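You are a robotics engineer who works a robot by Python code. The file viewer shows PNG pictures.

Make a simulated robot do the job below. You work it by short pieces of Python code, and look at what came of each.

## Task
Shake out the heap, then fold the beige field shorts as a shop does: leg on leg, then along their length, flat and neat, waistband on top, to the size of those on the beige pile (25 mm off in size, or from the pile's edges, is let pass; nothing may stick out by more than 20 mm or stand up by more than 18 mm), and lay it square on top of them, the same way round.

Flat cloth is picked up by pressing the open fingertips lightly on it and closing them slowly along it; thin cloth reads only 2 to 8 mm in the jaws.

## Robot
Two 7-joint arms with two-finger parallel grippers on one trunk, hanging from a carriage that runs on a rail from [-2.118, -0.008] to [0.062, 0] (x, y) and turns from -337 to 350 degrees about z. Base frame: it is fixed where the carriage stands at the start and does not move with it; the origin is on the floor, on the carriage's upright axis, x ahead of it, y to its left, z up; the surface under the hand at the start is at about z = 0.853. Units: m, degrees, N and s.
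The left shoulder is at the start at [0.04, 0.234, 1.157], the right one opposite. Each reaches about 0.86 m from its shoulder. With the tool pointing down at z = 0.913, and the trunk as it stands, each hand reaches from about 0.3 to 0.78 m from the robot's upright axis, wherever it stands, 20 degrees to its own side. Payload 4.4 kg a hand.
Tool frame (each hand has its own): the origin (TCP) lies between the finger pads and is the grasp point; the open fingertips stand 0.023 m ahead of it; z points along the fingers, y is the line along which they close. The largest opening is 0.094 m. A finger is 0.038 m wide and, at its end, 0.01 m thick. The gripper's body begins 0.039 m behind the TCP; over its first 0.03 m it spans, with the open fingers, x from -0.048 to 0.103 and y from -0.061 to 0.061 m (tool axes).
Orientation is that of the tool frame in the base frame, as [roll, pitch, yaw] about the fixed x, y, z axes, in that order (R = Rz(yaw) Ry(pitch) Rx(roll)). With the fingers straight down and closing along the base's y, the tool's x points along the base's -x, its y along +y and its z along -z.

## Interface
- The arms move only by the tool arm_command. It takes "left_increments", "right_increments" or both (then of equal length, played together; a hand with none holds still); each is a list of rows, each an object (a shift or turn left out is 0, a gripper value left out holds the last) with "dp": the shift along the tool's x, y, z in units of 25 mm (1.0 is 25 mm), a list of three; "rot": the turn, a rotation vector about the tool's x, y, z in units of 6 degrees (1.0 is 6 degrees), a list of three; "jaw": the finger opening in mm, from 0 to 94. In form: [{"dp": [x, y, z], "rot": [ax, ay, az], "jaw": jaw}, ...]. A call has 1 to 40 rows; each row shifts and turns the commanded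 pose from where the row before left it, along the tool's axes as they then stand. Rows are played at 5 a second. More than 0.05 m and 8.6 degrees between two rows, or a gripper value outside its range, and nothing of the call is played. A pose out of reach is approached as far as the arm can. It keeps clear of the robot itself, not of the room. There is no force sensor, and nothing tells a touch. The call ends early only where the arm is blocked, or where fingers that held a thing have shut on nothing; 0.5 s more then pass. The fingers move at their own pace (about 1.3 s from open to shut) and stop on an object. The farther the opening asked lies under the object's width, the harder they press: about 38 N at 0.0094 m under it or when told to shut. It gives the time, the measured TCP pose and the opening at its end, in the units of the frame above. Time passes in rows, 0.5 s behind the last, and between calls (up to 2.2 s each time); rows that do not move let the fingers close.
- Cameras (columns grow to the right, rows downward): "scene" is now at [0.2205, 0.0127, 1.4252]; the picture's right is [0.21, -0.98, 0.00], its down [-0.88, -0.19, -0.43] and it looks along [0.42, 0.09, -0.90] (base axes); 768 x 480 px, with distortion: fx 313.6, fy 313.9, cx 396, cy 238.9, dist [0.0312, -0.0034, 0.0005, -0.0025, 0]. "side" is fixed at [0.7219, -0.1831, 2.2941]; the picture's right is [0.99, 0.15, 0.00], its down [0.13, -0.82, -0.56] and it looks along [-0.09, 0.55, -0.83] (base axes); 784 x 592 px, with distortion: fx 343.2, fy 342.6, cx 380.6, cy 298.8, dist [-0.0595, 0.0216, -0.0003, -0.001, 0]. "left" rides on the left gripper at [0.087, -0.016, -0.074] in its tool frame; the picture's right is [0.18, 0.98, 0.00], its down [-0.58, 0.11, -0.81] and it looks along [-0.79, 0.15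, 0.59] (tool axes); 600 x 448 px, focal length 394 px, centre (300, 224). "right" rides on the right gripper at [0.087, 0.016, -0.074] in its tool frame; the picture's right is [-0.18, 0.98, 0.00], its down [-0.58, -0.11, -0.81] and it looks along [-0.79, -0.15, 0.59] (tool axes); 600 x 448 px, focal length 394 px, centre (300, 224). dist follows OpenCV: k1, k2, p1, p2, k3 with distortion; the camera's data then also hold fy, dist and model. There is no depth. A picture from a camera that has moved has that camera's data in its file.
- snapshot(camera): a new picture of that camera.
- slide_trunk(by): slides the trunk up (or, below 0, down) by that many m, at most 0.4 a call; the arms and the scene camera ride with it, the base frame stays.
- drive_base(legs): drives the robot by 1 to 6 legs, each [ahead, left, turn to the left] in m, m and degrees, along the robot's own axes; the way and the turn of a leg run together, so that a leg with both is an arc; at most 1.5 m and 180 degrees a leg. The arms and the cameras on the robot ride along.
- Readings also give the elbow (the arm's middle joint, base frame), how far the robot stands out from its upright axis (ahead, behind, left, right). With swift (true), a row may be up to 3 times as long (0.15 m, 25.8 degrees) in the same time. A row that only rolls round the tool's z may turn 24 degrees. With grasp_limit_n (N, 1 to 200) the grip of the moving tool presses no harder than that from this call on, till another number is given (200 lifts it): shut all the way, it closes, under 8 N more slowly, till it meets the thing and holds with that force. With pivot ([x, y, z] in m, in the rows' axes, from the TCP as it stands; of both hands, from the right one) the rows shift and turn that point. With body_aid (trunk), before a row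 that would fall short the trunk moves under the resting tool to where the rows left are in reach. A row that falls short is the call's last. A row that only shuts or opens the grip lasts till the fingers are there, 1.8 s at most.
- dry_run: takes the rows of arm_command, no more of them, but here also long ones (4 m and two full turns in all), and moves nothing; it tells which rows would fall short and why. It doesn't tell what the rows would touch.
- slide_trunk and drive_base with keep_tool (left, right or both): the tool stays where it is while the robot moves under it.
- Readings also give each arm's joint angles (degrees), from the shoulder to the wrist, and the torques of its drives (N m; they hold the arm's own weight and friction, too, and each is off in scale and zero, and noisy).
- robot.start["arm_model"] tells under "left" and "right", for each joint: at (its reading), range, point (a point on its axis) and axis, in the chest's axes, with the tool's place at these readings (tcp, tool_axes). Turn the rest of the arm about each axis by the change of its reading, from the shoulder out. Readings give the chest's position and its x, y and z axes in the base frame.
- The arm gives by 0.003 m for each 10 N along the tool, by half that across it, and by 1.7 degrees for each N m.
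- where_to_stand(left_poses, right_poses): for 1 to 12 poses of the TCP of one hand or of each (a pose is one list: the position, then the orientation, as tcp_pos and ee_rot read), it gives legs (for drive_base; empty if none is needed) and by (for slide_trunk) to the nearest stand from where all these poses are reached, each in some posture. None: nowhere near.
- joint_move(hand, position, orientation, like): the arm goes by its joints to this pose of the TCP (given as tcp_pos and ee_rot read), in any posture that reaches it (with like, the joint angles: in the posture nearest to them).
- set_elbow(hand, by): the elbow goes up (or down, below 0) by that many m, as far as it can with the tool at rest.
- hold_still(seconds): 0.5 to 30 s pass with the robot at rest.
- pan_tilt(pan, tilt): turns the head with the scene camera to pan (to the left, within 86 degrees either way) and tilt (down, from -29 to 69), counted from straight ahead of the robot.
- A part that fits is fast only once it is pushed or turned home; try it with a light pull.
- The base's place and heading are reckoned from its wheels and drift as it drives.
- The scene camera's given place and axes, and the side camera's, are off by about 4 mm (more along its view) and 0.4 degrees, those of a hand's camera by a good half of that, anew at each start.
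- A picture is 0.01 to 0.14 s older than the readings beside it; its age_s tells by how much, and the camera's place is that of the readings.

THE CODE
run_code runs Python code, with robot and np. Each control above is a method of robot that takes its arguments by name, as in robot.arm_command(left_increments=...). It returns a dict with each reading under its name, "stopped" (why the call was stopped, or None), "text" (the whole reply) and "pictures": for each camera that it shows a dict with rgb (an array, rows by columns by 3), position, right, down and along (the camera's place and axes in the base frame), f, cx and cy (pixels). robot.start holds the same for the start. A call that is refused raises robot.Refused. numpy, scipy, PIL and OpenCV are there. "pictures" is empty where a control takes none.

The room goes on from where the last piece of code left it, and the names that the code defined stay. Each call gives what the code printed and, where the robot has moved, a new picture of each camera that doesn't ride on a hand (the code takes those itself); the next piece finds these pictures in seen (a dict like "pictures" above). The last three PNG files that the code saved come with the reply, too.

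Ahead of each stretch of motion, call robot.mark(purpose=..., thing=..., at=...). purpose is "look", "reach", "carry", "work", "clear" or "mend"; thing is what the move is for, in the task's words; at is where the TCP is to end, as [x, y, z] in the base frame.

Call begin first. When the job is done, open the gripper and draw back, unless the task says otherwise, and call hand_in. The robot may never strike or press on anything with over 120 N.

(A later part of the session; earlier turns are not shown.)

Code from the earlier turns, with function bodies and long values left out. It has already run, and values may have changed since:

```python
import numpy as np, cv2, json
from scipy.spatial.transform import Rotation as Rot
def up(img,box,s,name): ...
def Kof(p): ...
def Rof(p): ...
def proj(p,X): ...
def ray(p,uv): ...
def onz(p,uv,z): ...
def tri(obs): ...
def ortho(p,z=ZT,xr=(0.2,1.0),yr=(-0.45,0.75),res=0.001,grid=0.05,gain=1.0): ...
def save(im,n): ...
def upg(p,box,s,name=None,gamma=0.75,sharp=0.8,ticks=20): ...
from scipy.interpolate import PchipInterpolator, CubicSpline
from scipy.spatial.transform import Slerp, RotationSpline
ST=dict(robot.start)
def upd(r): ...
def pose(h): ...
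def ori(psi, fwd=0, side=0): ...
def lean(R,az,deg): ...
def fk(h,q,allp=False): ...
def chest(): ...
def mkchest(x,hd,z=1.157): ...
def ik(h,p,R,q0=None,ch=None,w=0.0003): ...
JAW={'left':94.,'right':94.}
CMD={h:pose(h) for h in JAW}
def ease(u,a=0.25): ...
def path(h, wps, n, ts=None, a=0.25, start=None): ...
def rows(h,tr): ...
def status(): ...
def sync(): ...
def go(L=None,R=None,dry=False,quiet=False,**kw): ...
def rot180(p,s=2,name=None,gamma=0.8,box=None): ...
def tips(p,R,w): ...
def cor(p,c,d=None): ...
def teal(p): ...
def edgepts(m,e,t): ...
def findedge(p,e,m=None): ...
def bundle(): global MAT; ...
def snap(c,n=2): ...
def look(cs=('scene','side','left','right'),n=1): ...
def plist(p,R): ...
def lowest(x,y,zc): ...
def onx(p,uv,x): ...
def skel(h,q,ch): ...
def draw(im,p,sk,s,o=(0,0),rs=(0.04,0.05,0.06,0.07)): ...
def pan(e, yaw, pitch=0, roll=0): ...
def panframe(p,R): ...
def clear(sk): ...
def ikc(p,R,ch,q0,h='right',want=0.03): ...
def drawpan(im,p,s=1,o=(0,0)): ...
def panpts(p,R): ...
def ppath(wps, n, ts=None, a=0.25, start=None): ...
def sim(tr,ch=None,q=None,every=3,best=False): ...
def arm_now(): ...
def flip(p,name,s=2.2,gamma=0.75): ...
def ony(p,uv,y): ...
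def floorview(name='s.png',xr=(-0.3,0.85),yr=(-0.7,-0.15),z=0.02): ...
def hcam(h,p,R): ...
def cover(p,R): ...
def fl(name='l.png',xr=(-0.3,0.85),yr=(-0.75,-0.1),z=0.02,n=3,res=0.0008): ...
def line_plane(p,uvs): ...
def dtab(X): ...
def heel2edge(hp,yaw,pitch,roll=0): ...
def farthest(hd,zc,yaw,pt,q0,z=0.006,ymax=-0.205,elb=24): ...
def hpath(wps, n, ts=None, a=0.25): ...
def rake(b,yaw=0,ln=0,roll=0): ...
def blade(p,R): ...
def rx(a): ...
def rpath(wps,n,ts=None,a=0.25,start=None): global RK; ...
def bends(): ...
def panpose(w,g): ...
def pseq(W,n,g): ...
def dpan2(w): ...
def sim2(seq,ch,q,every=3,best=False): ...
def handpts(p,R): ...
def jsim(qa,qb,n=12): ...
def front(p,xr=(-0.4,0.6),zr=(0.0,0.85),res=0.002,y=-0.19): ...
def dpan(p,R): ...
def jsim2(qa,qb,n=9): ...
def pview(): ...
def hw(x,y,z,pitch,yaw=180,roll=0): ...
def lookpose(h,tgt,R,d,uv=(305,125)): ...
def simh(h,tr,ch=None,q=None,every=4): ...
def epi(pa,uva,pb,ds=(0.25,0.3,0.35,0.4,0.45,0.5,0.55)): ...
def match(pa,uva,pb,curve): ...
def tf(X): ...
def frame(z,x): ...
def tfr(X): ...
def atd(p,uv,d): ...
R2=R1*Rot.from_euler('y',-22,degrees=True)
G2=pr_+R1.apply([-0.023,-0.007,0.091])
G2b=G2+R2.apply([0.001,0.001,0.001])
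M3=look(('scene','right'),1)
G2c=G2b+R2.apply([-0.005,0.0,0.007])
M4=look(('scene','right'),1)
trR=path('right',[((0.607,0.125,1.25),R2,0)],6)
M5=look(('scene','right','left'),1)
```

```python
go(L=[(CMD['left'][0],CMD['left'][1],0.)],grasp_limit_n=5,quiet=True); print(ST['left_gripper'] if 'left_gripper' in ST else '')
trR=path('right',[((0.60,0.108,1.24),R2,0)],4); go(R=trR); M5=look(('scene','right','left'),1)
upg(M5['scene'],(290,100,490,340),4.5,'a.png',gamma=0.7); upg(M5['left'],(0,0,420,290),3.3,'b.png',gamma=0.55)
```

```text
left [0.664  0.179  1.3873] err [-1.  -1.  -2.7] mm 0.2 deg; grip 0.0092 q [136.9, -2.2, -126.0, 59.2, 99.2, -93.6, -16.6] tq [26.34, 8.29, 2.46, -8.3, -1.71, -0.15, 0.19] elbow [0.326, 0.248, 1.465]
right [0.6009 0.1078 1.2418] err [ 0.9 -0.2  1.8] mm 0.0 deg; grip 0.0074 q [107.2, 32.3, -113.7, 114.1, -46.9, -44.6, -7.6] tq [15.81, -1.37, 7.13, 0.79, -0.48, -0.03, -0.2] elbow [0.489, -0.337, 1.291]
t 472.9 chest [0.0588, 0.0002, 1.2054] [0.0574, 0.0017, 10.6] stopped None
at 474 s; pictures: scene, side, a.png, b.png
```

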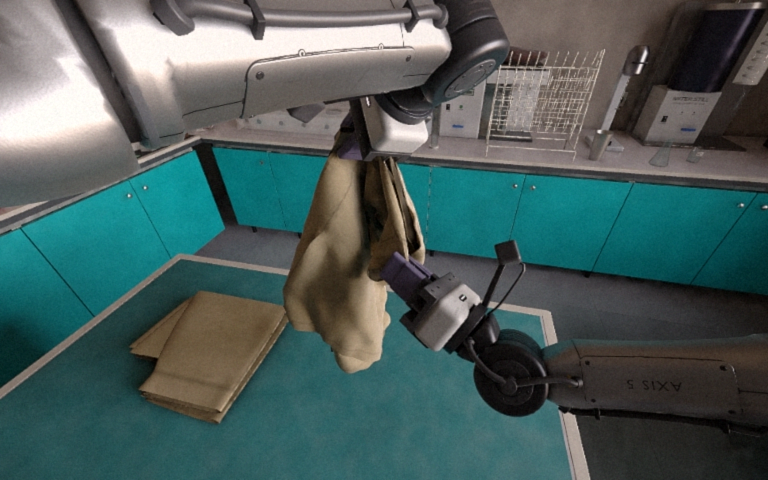

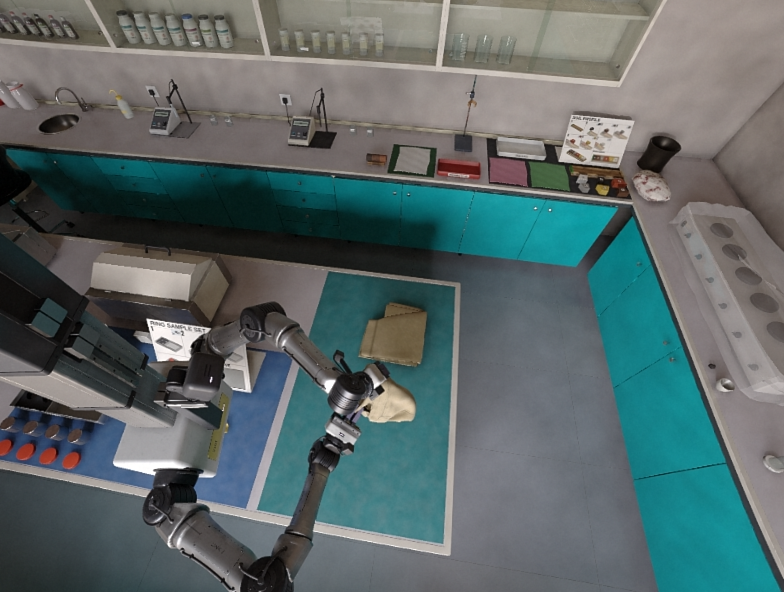

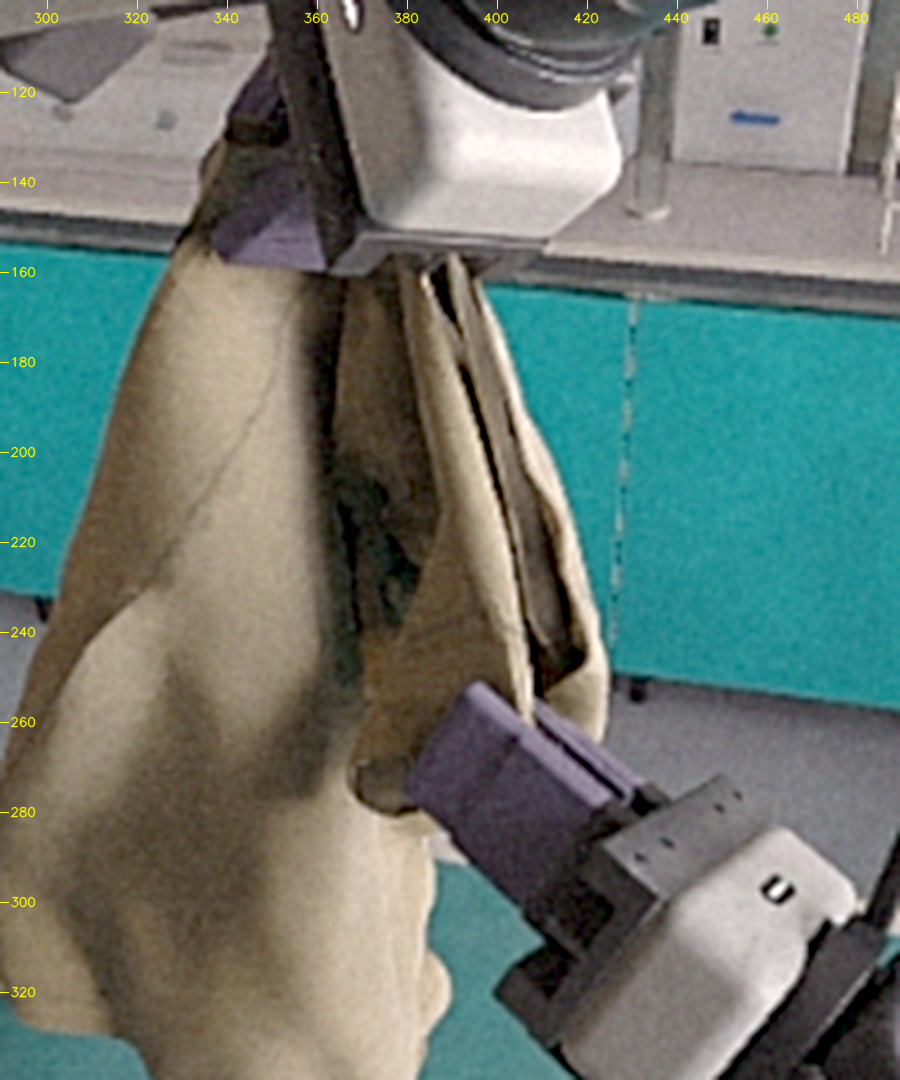

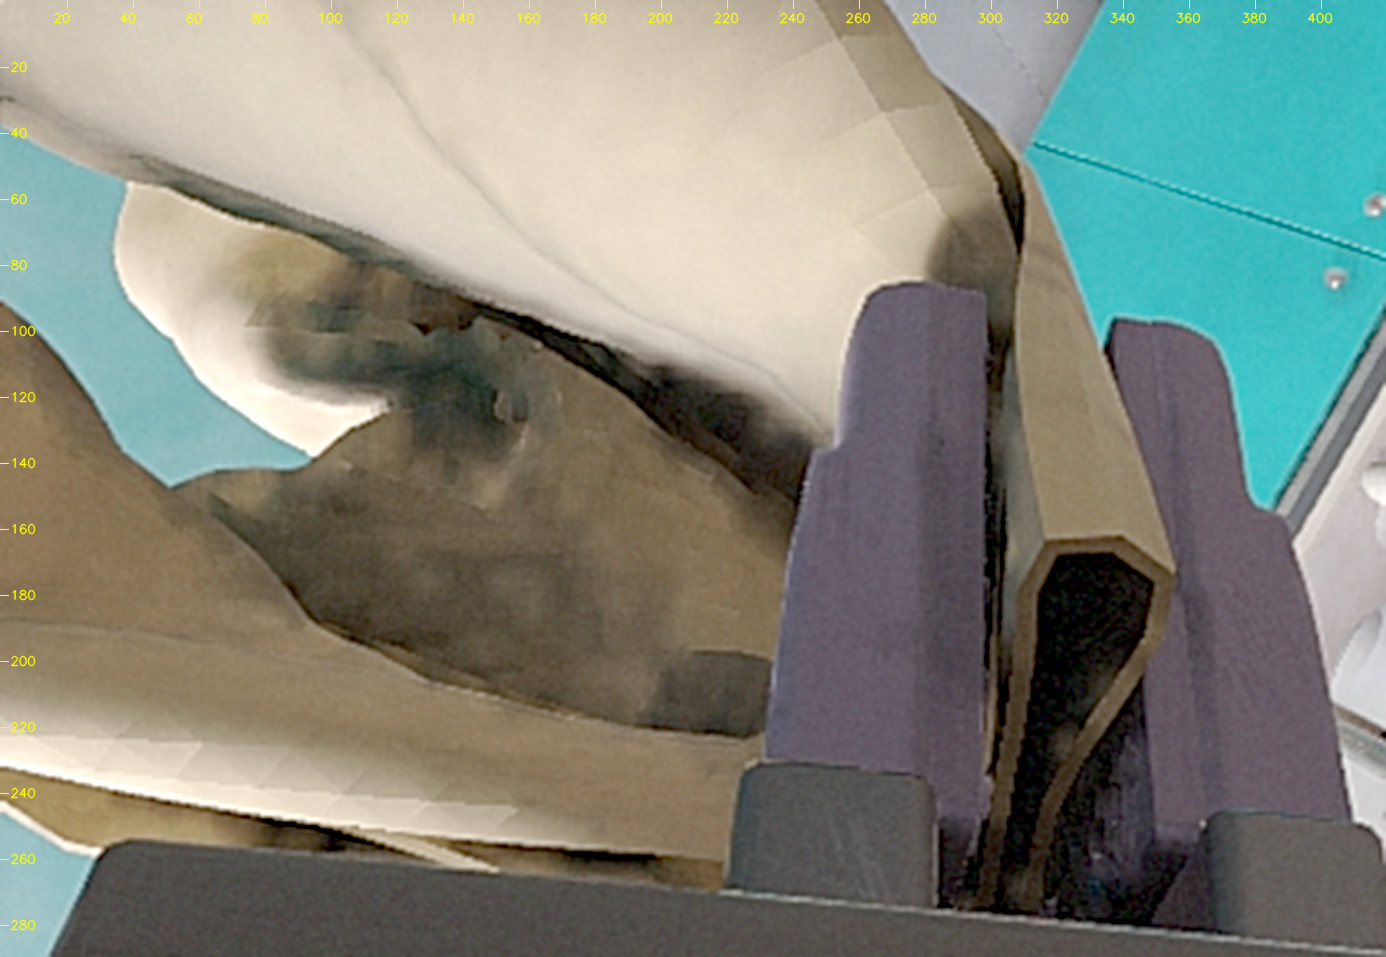

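```python
go(L=[(CMD['left'][0],CMD['left'][1],0.)],grasp_limit_n=200,quiet=True)
pn=np.array([0.606,0.118,1.252]); tgt=CMD['left'][0]+np.array([-0.005,-0.02,-0.015])
for a_ in (20,30,40,50):
    Rn=R2*Rot.from_euler('y',a_,degrees=True); c=hcam('right',pn,Rn); q,e1,e2=ik('right',pn,Rn); print(a_,np.round(proj(c,tgt)),np.round(c['position'],3),np.round(q),e1)
status()
```

```text
20 [[ 219. -165.]] [0.593 0.004 1.261] [  94.   28. -103.  110.  -53.  -61.  -15.] 1.5391708518922052e-07
30 [[239. -96.]] [0.584 0.005 1.243] [ 87.  25. -98. 108. -59. -68. -17.] 1.4157059865892558e-07
40 [[255. -39.]] [0.576 0.01  1.226] [ 81.  22. -92. 104. -65. -74. -18.] 1.6367651673776126e-07
50 [[268.  12.]] [0.57  0.018 1.208] [ 75.  17. -86.  99. -74. -78. -19.] 1.6102332482004498e-07
left [0.6641 0.1792 1.3866] err [-0.9 -0.8 -3.4] mm 0.7 deg; grip 0.0053 q [136.9, -2.2, -126.0, 59.2, 99.2, -93.7, -17.0] tq [26.78, 9.21, 2.55, -9.48, -2.24, 0.1, 0.33] elbow [0.327, 0.248, 1.465]
right [0.6015 0.1079 1.2427] err [ 1.5 -0.1  2.7] mm 0.1 deg; grip 0.0074 q [107.2, 32.3, -113.7, 114.0, -46.9, -44.6, -7.6] tq [15.41, -2.19, 6.45, 1.5, -0.33, 0.28, -0.16] elbow [0.489, -0.337, 1.292]
t 475.3 chest [0.0588, 0.0002, 1.2054] [0.0574, 0.0017, 10.6] stopped None
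at 476 s; pictures: scene, side
```

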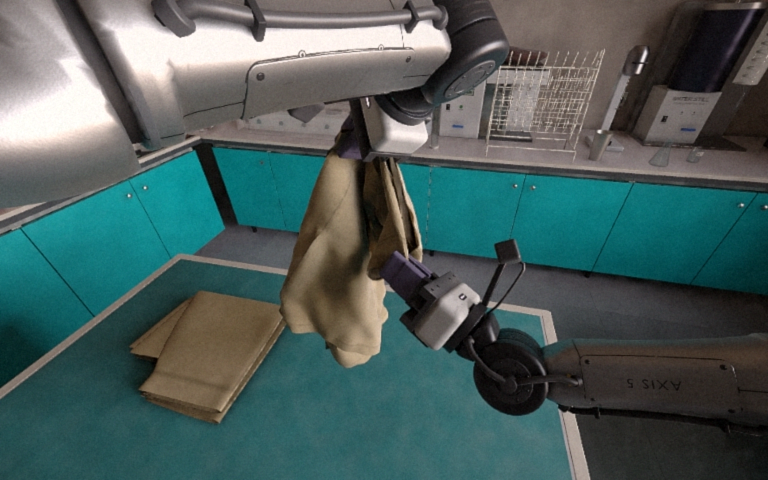

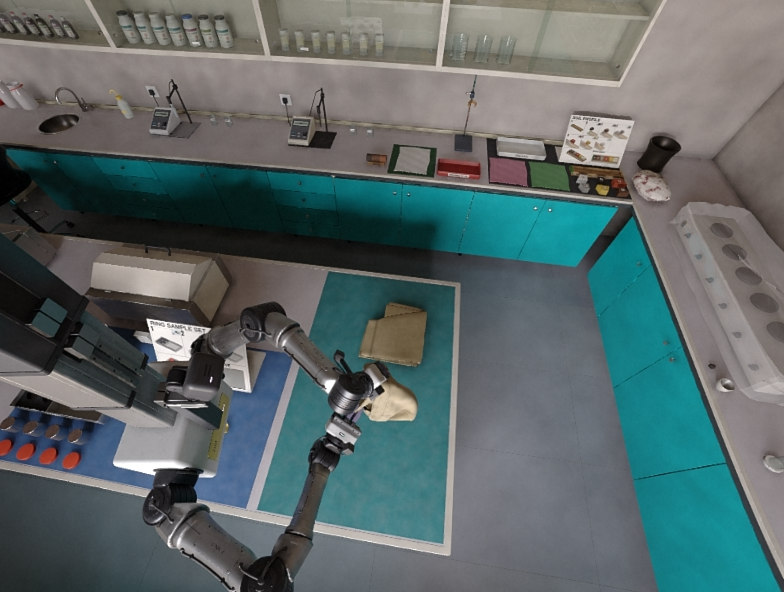

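```python
pn=np.array([0.612,0.105,1.272]); Rn=R2*Rot.from_euler('y',58,degrees=True)*Rot.from_euler('x',0,degrees=True)
print(np.linalg.norm(pn-CMD['left'][0]),proj(hcam('right',pn,Rn),tgt))
trR=path('right',[(pn,Rn,0)],10); r=go(R=trR,dry=True)
if 'every row' in r['text']:
    robot.mark(purpose='look',thing='fold caught at the waistband',at=[float(v) for v in pn])
    go(R=trR); M6=look(('scene','right','left'),2); upg(M6['right'],(100,0,460,260),4,'a.png',gamma=0.7); upg(M6['left'],(0,0,420,290),3.3,'b.png',gamma=0.55)
```

```text
0.14952591748589933 [[280.686401    92.58997015]]
right 10 rows; max step mm 4.6 deg 7.7
every row is in reach
left [0.6639 0.1789 1.3883] err [-1.1 -1.1 -1.7] mm 0.2 deg; grip 0.0049 q [136.9, -2.2, -125.9, 59.0, 99.3, -93.7, -16.6] tq [25.26, 8.22, 2.54, -8.09, -1.58, -0.03, 0.15] elbow [0.327, 0.248, 1.466]
right [0.6126 0.1045 1.2724] err [ 0.6 -0.5  0.4] mm 0.2 deg; grip 0.0071 q [87.6, 15.9, -99.3, 96.8, -65.3, -95.8, -13.2] tq [18.25, -0.7, 8.26, 1.33, -0.8, -0.32, -0.2] elbow [0.516, -0.227, 1.186]
t 480.7 chest [0.0588, 0.0004, 1.2059] [0.0574, 0.0017, 10.6] stopped None
at 481 s; pictures: scene, side, a.png, b.png
```

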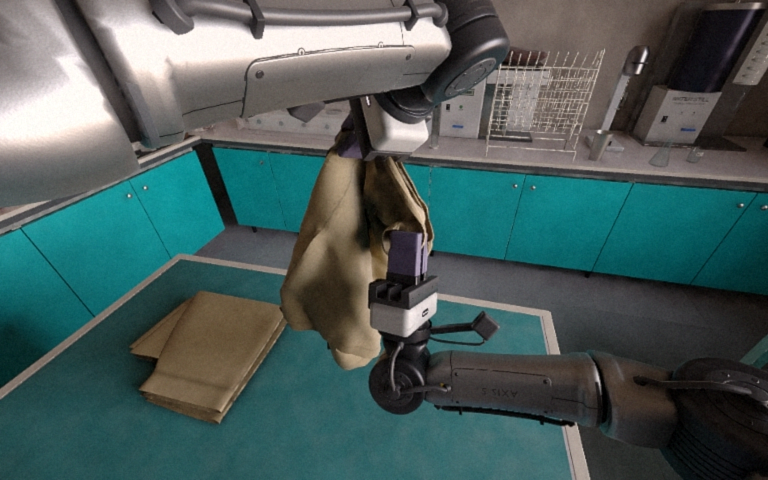

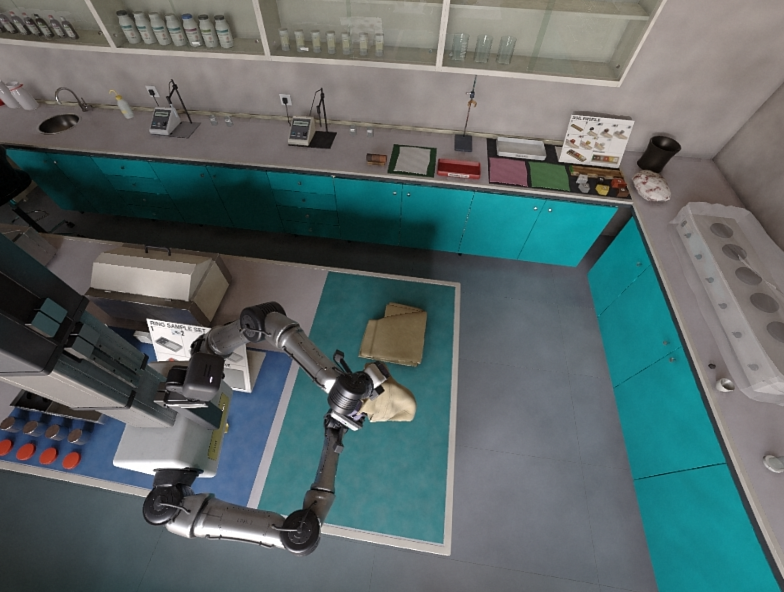

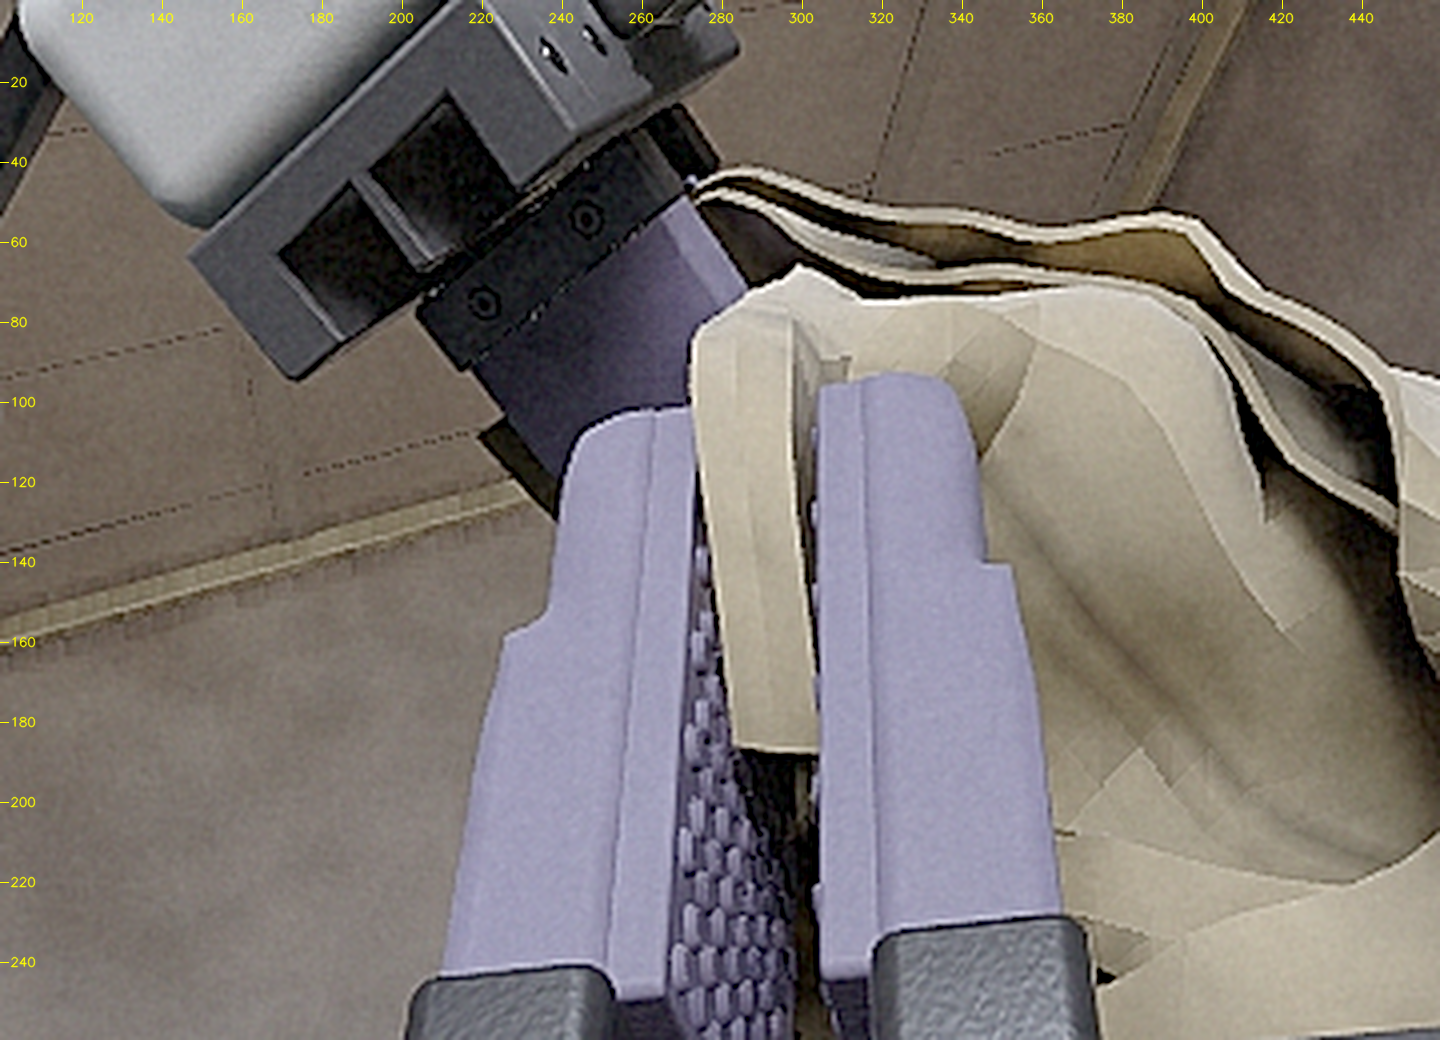

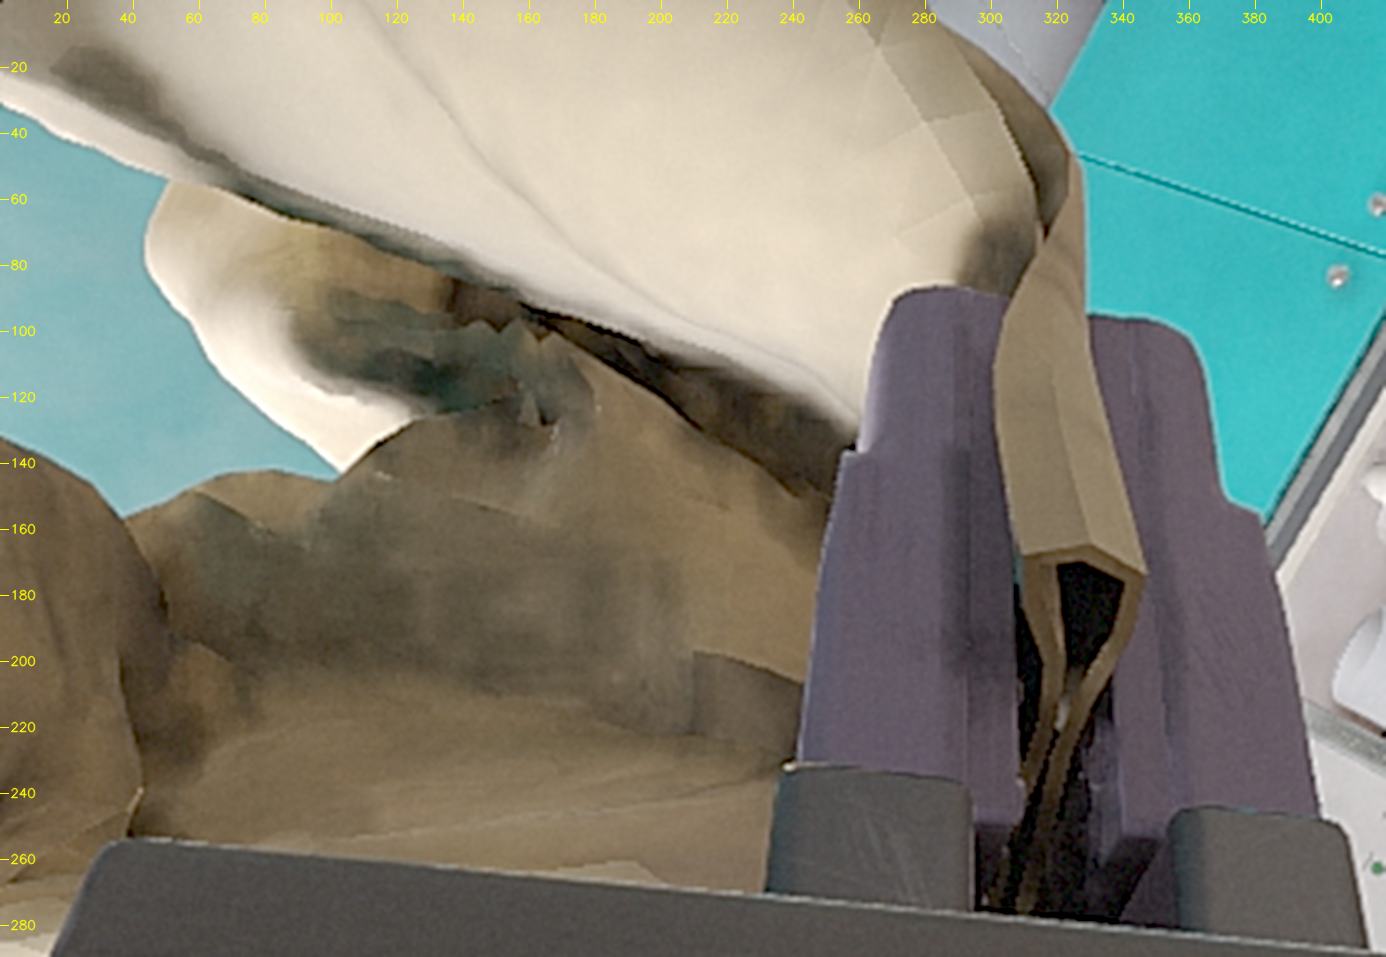

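```python
def pairpath(Lw,dirs,dists,Rw,n,ts=None):
    trL=path('left',Lw,n,ts=ts); d0=CMD['right'][0]-CMD['left'][0]; D=np.array([d0/np.linalg.norm(d0)]+[np.array(d)/np.linalg.norm(d) for d in dirs]); S=[np.linalg.norm(d0)]+list(dists)
    t=np.r_[0,ts]/ts[-1]; u=np.clip(ease(np.arange(1,n+1)/n,0.25),0,1); Du=PchipInterpolator(t,D)(u); Du/=np.linalg.norm(Du,axis=1)[:,None]; Su=np.interp(u,t,S)
    RR=Slerp(t,Rot.concatenate([CMD['right'][1]]+list(Rw)))(u)
    return trL,[(trL[i][0]+Su[i]*Du[i],RR[i],JAW['right']) for i in range(n)]
RLn=ori(-90,-5,18); RRn=frame([0.2,0.95,-0.25],[0,0.25,0.95])
trL,trR=pairpath([((0.63,0.21,1.29),RLn,0)],[(0.0,-1,-0.05)],[0.148],[RRn],18,ts=[1])
simh('left',trL,every=6); simh('right',trR,every=4); r=go(L=trL,R=trR,dry=True)
if 'every row' in r['text']:
    robot.mark(purpose='work',thing='beige field shorts (shake out)',at=[float(v) for v in trR[-1][0]])
    go(L=trL,R=trR); M7=look(('scene','right','left'),2); upg(M7['scene'],(280,130,480,300),6,'a.png',gamma=0.7); upg(M7['left'],(60,0,480,290),3.3,'b.png',gamma=0.55)
```

```text
l 0 [0.66 0.18 1.39] [ 137   -2 -126   59   99  -94  -17] err 0 0.0 elb [0.33 0.25 1.47]
l 6 [0.65 0.19 1.35] [ 135    7 -120   70  101  -88  -24] err 0 0.0 elb [0.32 0.31 1.46]
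l 12 [0.64 0.2  1.31] [ 131   17 -114   78  107  -82  -38] err 0 0.0 elb [0.32 0.37 1.44]
l 17 [0.63 0.21 1.29] [ 128   21 -112   80  110  -81  -46] err 0 0.0 elb [0.32 0.39 1.42]
r 0 [0.61 0.1  1.27] [ 88  16 -99  97 -65 -95 -14] err 0 0.0 elb [ 0.52 -0.23  1.19]
r 4 [0.61 0.09 1.27] [  91   26 -102  106  -65  -78  -16] err 0 0.0 elb [ 0.51 -0.29  1.2 ]
r 8 [0.62 0.07 1.27] [ 100   38 -107  112  -63  -47  -15] err 0 0.0 elb [ 0.48 -0.37  1.25]
r 12 [0.63 0.06 1.28] [ 113   42 -111  109  -77  -14    3] err 0 0.0 elb [ 0.46 -0.39  1.31]
r 16 [0.63 0.06 1.28] [ 136   30 -137  103 -119  -20   57] err 0 0.0 elb [ 0.42 -0.34  1.43]
r 17 [0.63 0.06 1.28] [ 136   29 -137  102 -121  -21   59] err 0 0.0 elb [ 0.42 -0.34  1.43]
left 18 rows; max step mm 8.2 deg 3.7
right 18 rows; max step mm 6.0 deg 7.2
every row is in reach
left [0.6292 0.2095 1.2888] err [-0.8 -0.5 -1.2] mm 0.3 deg; grip 0.0046 q [129.2, 20.4, -113.1, 80.2, 110.8, -80.0, -46.0] tq [24.66, 1.18, 7.36, -4.36, -0.19, -0.02, 0.03] elbow [0.319, 0.393, 1.423]
right [0.63   0.0611 1.2828] err [ 0.  -1.1  0.2] mm 0.3 deg; grip 0.0077 q [137.2, 29.0, -138.3, 102.4, -118.7, -21.0, 57.6] tq [16.65, -2.96, 7.3, -5.63, 0.32, -0.12, -0.25] elbow [0.414, -0.338, 1.437]
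t 485.4 chest [0.0588, 0.0002, 1.205] [0.0573, 0.0017, 10.6] stopped None
at 486 s; pictures: scene, side, a.png, b.png
```

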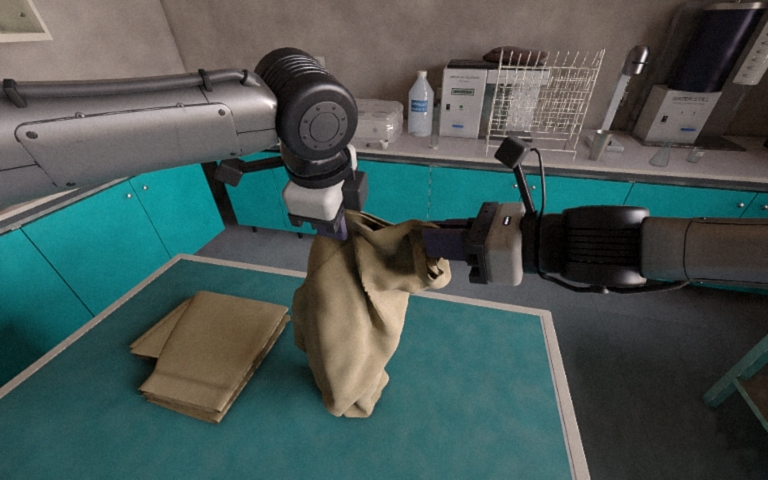

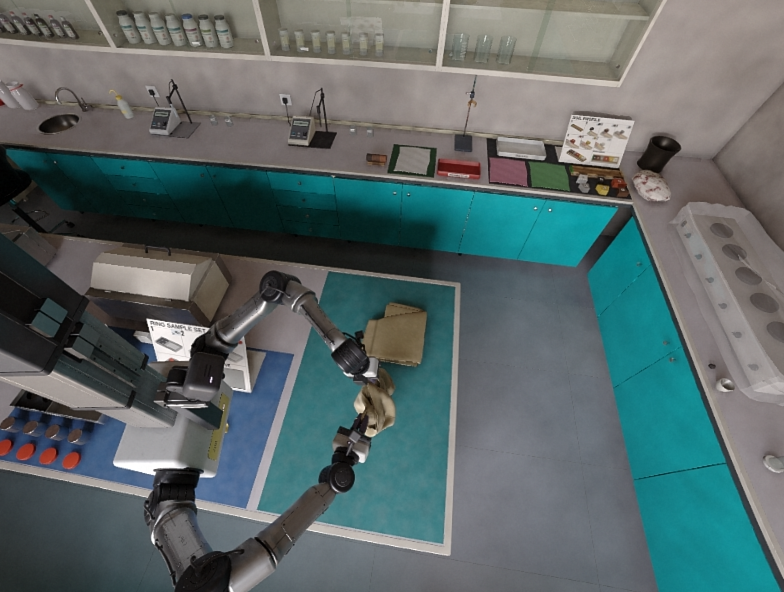

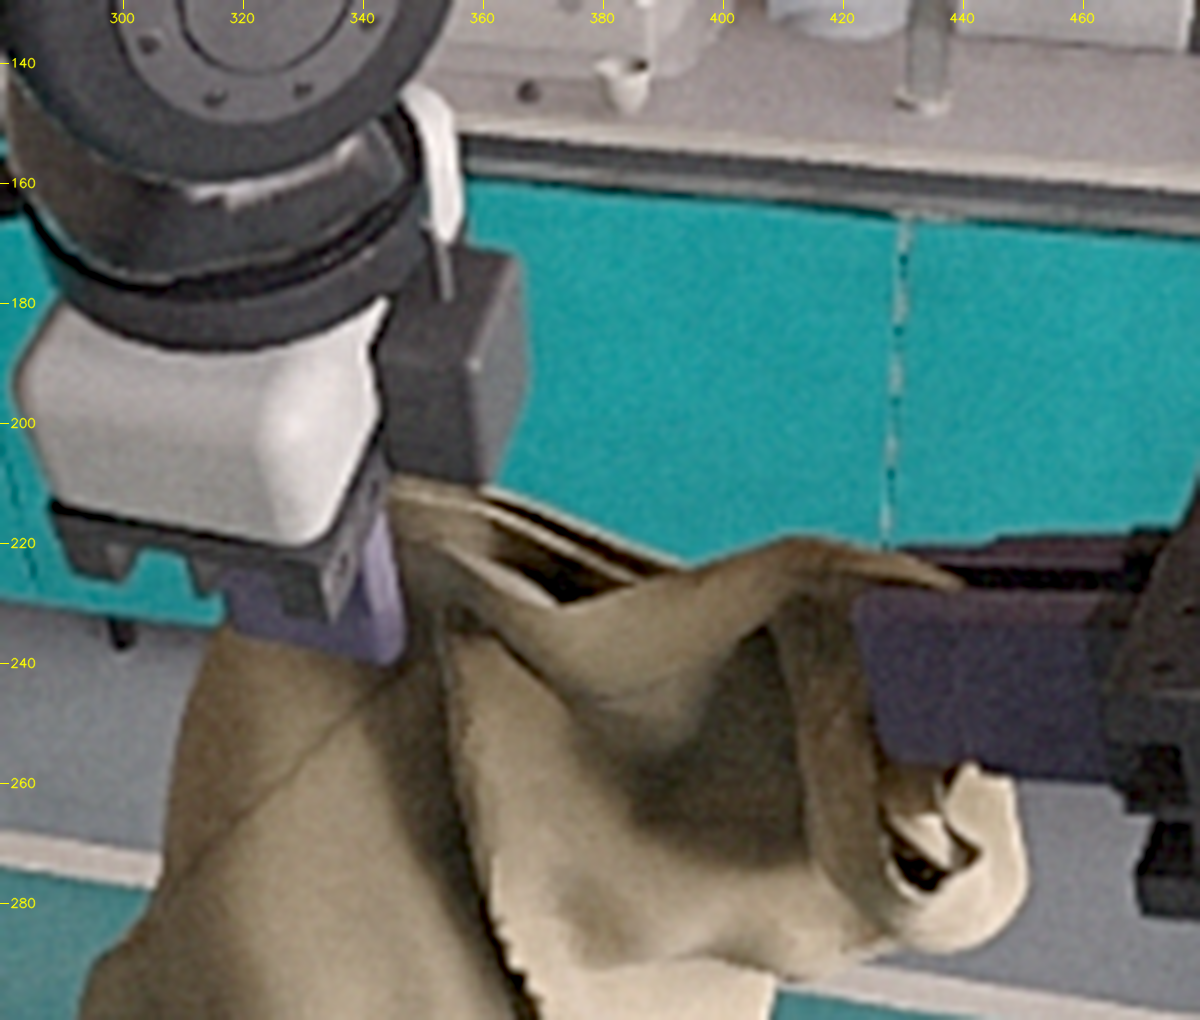

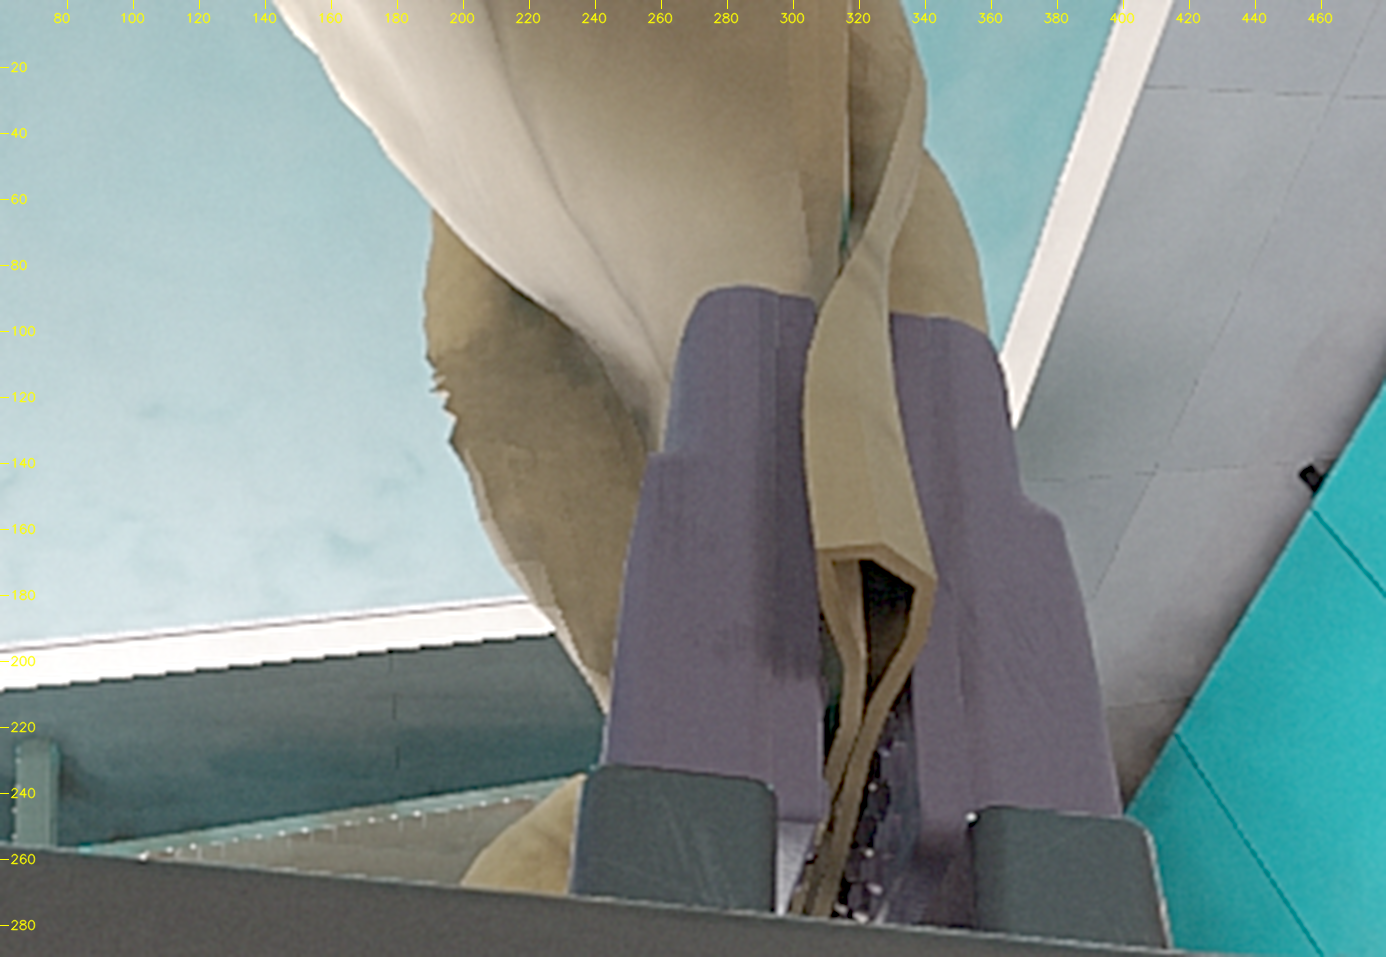

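```python
status()
import inspect
P=look(['scene','left','right'],'s') if False else None
ps={c:robot.snapshot(camera=c)['pictures'][c] for c in ['scene','left','right','side']}
from PIL import Image
for c in ['scene','left','right']:
    Image.fromarray(ps[c]['rgb']).save(f'/tmp/n_{c}.png')
```

```text
left [0.6292 0.2095 1.2888] err [-0.8 -0.5 -1.2] mm 0.3 deg; grip 0.0046 q [129.2, 20.4, -113.1, 80.2, 110.8, -80.0, -46.0] tq [24.66, 1.18, 7.36, -4.36, -0.19, -0.02, 0.03] elbow [0.319, 0.393, 1.423]
right [0.63   0.0611 1.2828] err [ 0.  -1.1  0.2] mm 0.3 deg; grip 0.0077 q [137.2, 29.0, -138.3, 102.4, -118.7, -21.0, 57.6] tq [16.65, -2.96, 7.3, -5.63, 0.32, -0.12, -0.25] elbow [0.414, -0.338, 1.437]
t 485.4 chest [0.0588, 0.0002, 1.205] [0.0573, 0.0017, 10.6] stopped None
at 486 s; pictures: n_scene.png, n_left.png, n_right.png
```

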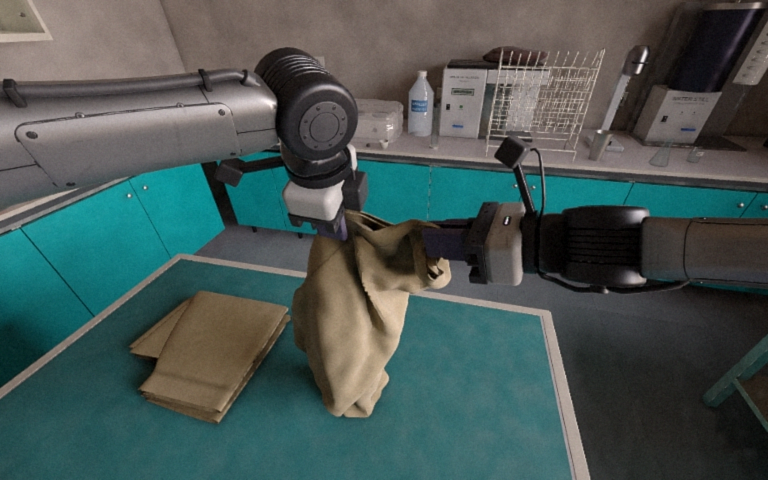

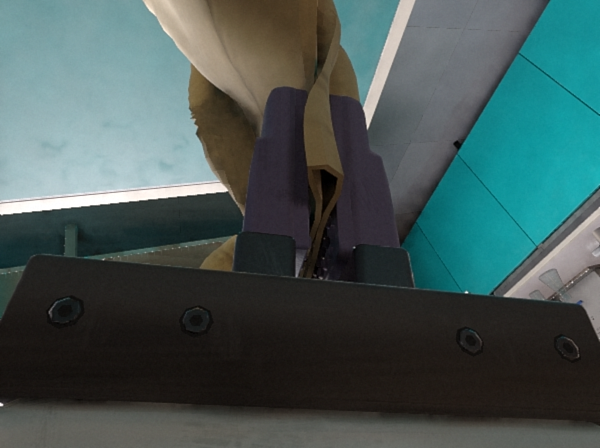

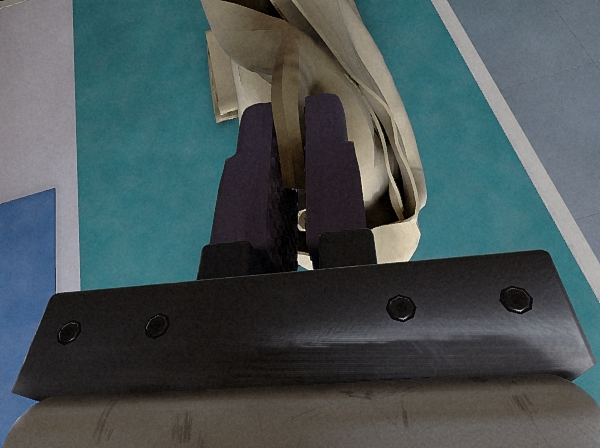

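```python
ps=look(('scene','left','right','side'),6)
upg(ps['scene'],(280,180,480,330),6,'a1')
upg(ps['right'],(170,0,450,280),3,'a2')
upg(ps['left'],(150,0,450,300),3,'a3')
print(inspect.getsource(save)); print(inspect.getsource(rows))
print(CMD['left'][1].as_matrix().round(2)); print(CMD['right'][1].as_matrix().round(2))
```

```text
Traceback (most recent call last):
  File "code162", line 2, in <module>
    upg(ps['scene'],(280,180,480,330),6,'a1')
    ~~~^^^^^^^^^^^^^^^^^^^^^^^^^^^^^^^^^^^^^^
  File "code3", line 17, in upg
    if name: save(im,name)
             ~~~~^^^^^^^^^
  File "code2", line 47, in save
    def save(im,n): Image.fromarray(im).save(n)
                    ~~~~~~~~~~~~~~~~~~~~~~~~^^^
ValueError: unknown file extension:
at 486 s; pictures: none, as the robot has not moved
```

```python
upg(ps['scene'],(280,180,480,330),6,'a1.png')
upg(ps['right'],(170,0,450,280),3,'a2.png')
upg(ps['left'],(150,0,450,300),3,'a3.png')
print(CMD['left'][1].as_matrix().round(2)); print(CMD['right'][1].as_matrix().round(2))
```

```text
[[-0.03  0.95  0.31]
 [ 1.   -0.    0.09]
 [ 0.08  0.31 -0.95]]
[[-0.    0.98  0.2 ]
 [ 0.25 -0.19  0.95]
 [ 0.97  0.05 -0.25]]
at 486 s; pictures: a1.png, a2.png, a3.png
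```

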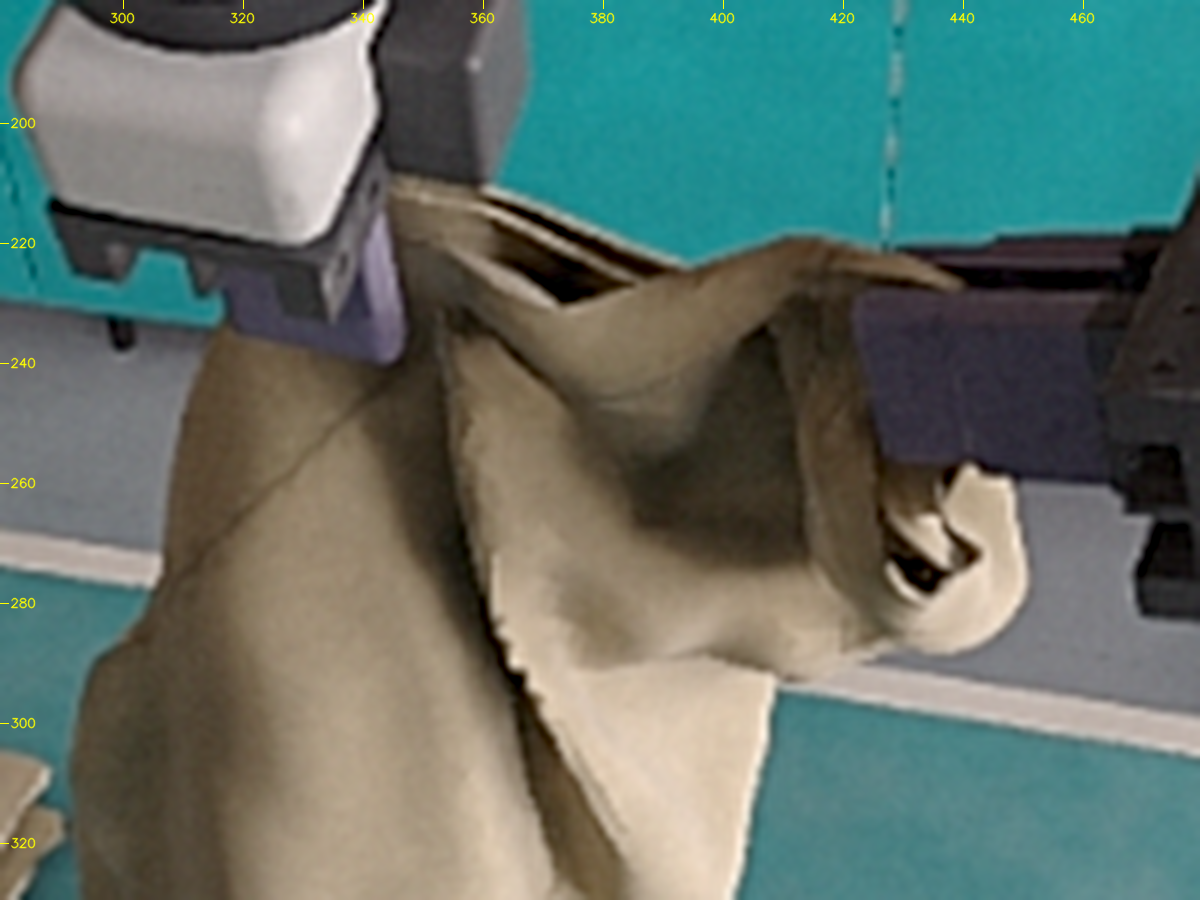

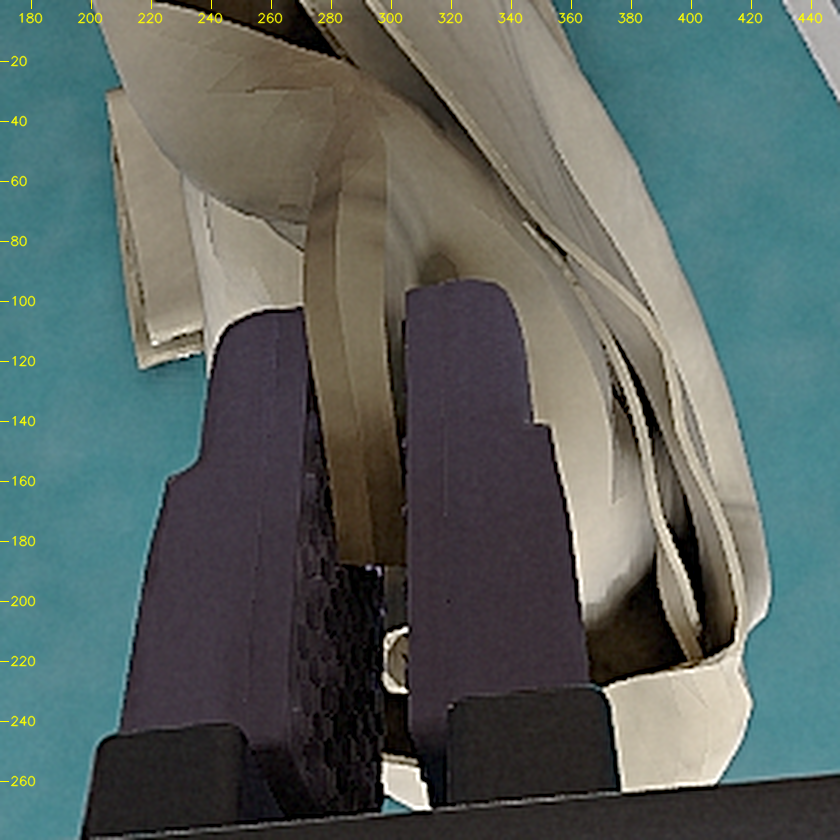

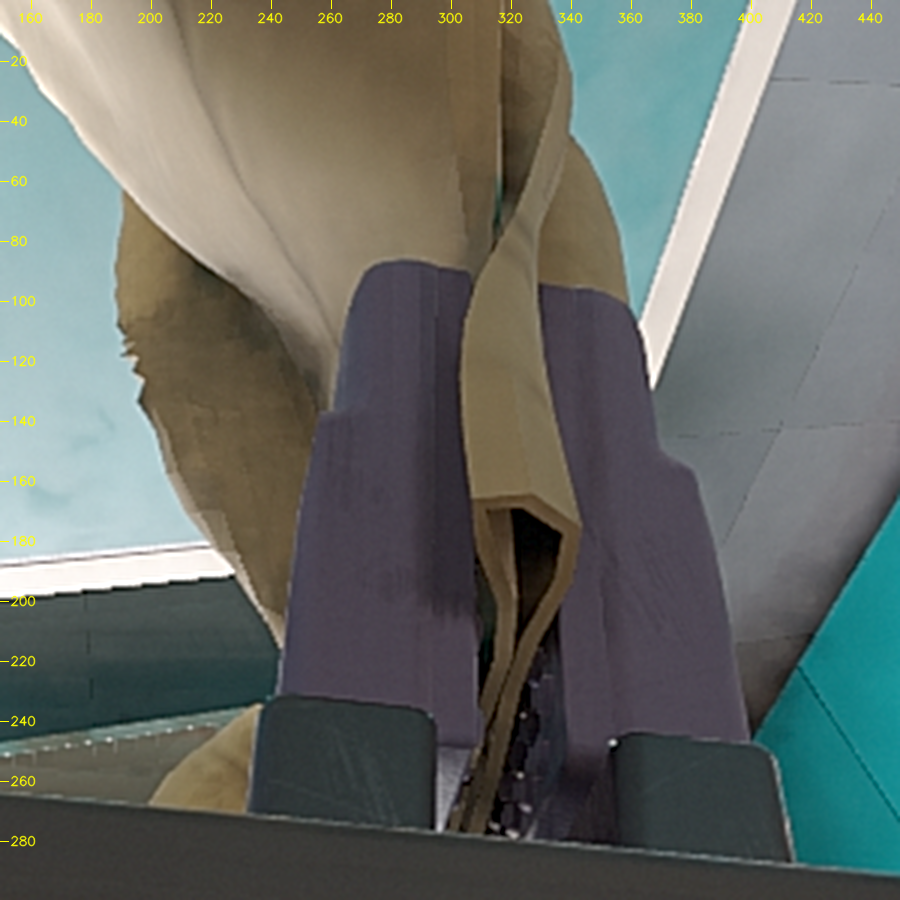

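```python
robot.mark(purpose='mend',thing='beige field shorts: draw the caught side seam out of the left fingers',at=[0.63,0.015,1.275])
go(L=[(CMD['left'][0],CMD['left'][1],0.)],grasp_limit_n=5)
go(R=path('right',[([0.63,0.034,1.278],None,None)],4))
ps=look(('scene','left','right'),4)
upg(ps['scene'],(280,180,500,330),5,'a1.png')
upg(ps['right'],(170,0,450,280),3,'a2.png')
upg(ps['left'],(150,0,450,300),3,'a3.png')
```

```text
left [0.6293 0.2096 1.2886] err [-0.7 -0.4 -1.4] mm 0.1 deg; grip 0.0057 q [129.1, 20.4, -113.0, 80.1, 110.9, -80.2, -46.3] tq [23.94, 1.93, 7.33, -4.94, -0.19, 0.09, 0.11] elbow [0.32, 0.393, 1.423]
right [0.6299 0.0612 1.2826] err [-0.1 -1.  -0. ] mm 0.4 deg; grip 0.0077 q [137.1, 29.0, -138.3, 102.5, -118.6, -21.0, 57.5] tq [17.07, -3.2, 7.35, -5.35, 0.24, -0.14, -0.17] elbow [0.414, -0.338, 1.436]
t 486.6 chest [0.0588, 0.0002, 1.205] [0.0574, 0.0017, 10.6] stopped None
left [0.6293 0.2095 1.2886] err [-0.7 -0.5 -1.4] mm 0.1 deg; grip 0.0056 q [129.0, 20.4, -113.1, 80.1, 110.9, -80.2, -46.2] tq [24.1, 0.88, 6.77, -5.02, -0.25, -0.02, 0.13] elbow [0.32, 0.393, 1.423]
right [0.6301 0.0336 1.2781] err [ 0.1 -0.4  0.1] mm 0.3 deg; grip 0.0077 q [137.0, 33.4, -138.4, 104.2, -125.3, -21.1, 61.1] tq [16.88, -3.31, 7.45, -5.09, 0.31, -0.01, -0.23] elbow [0.41, -0.365, 1.427]
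t 488.0 chest [0.0589, 0.0002, 1.2057] [0.0574, 0.0017, 10.6] stopped None
at 488 s; pictures: scene, side, a1.png, a2.png, a3.png
```

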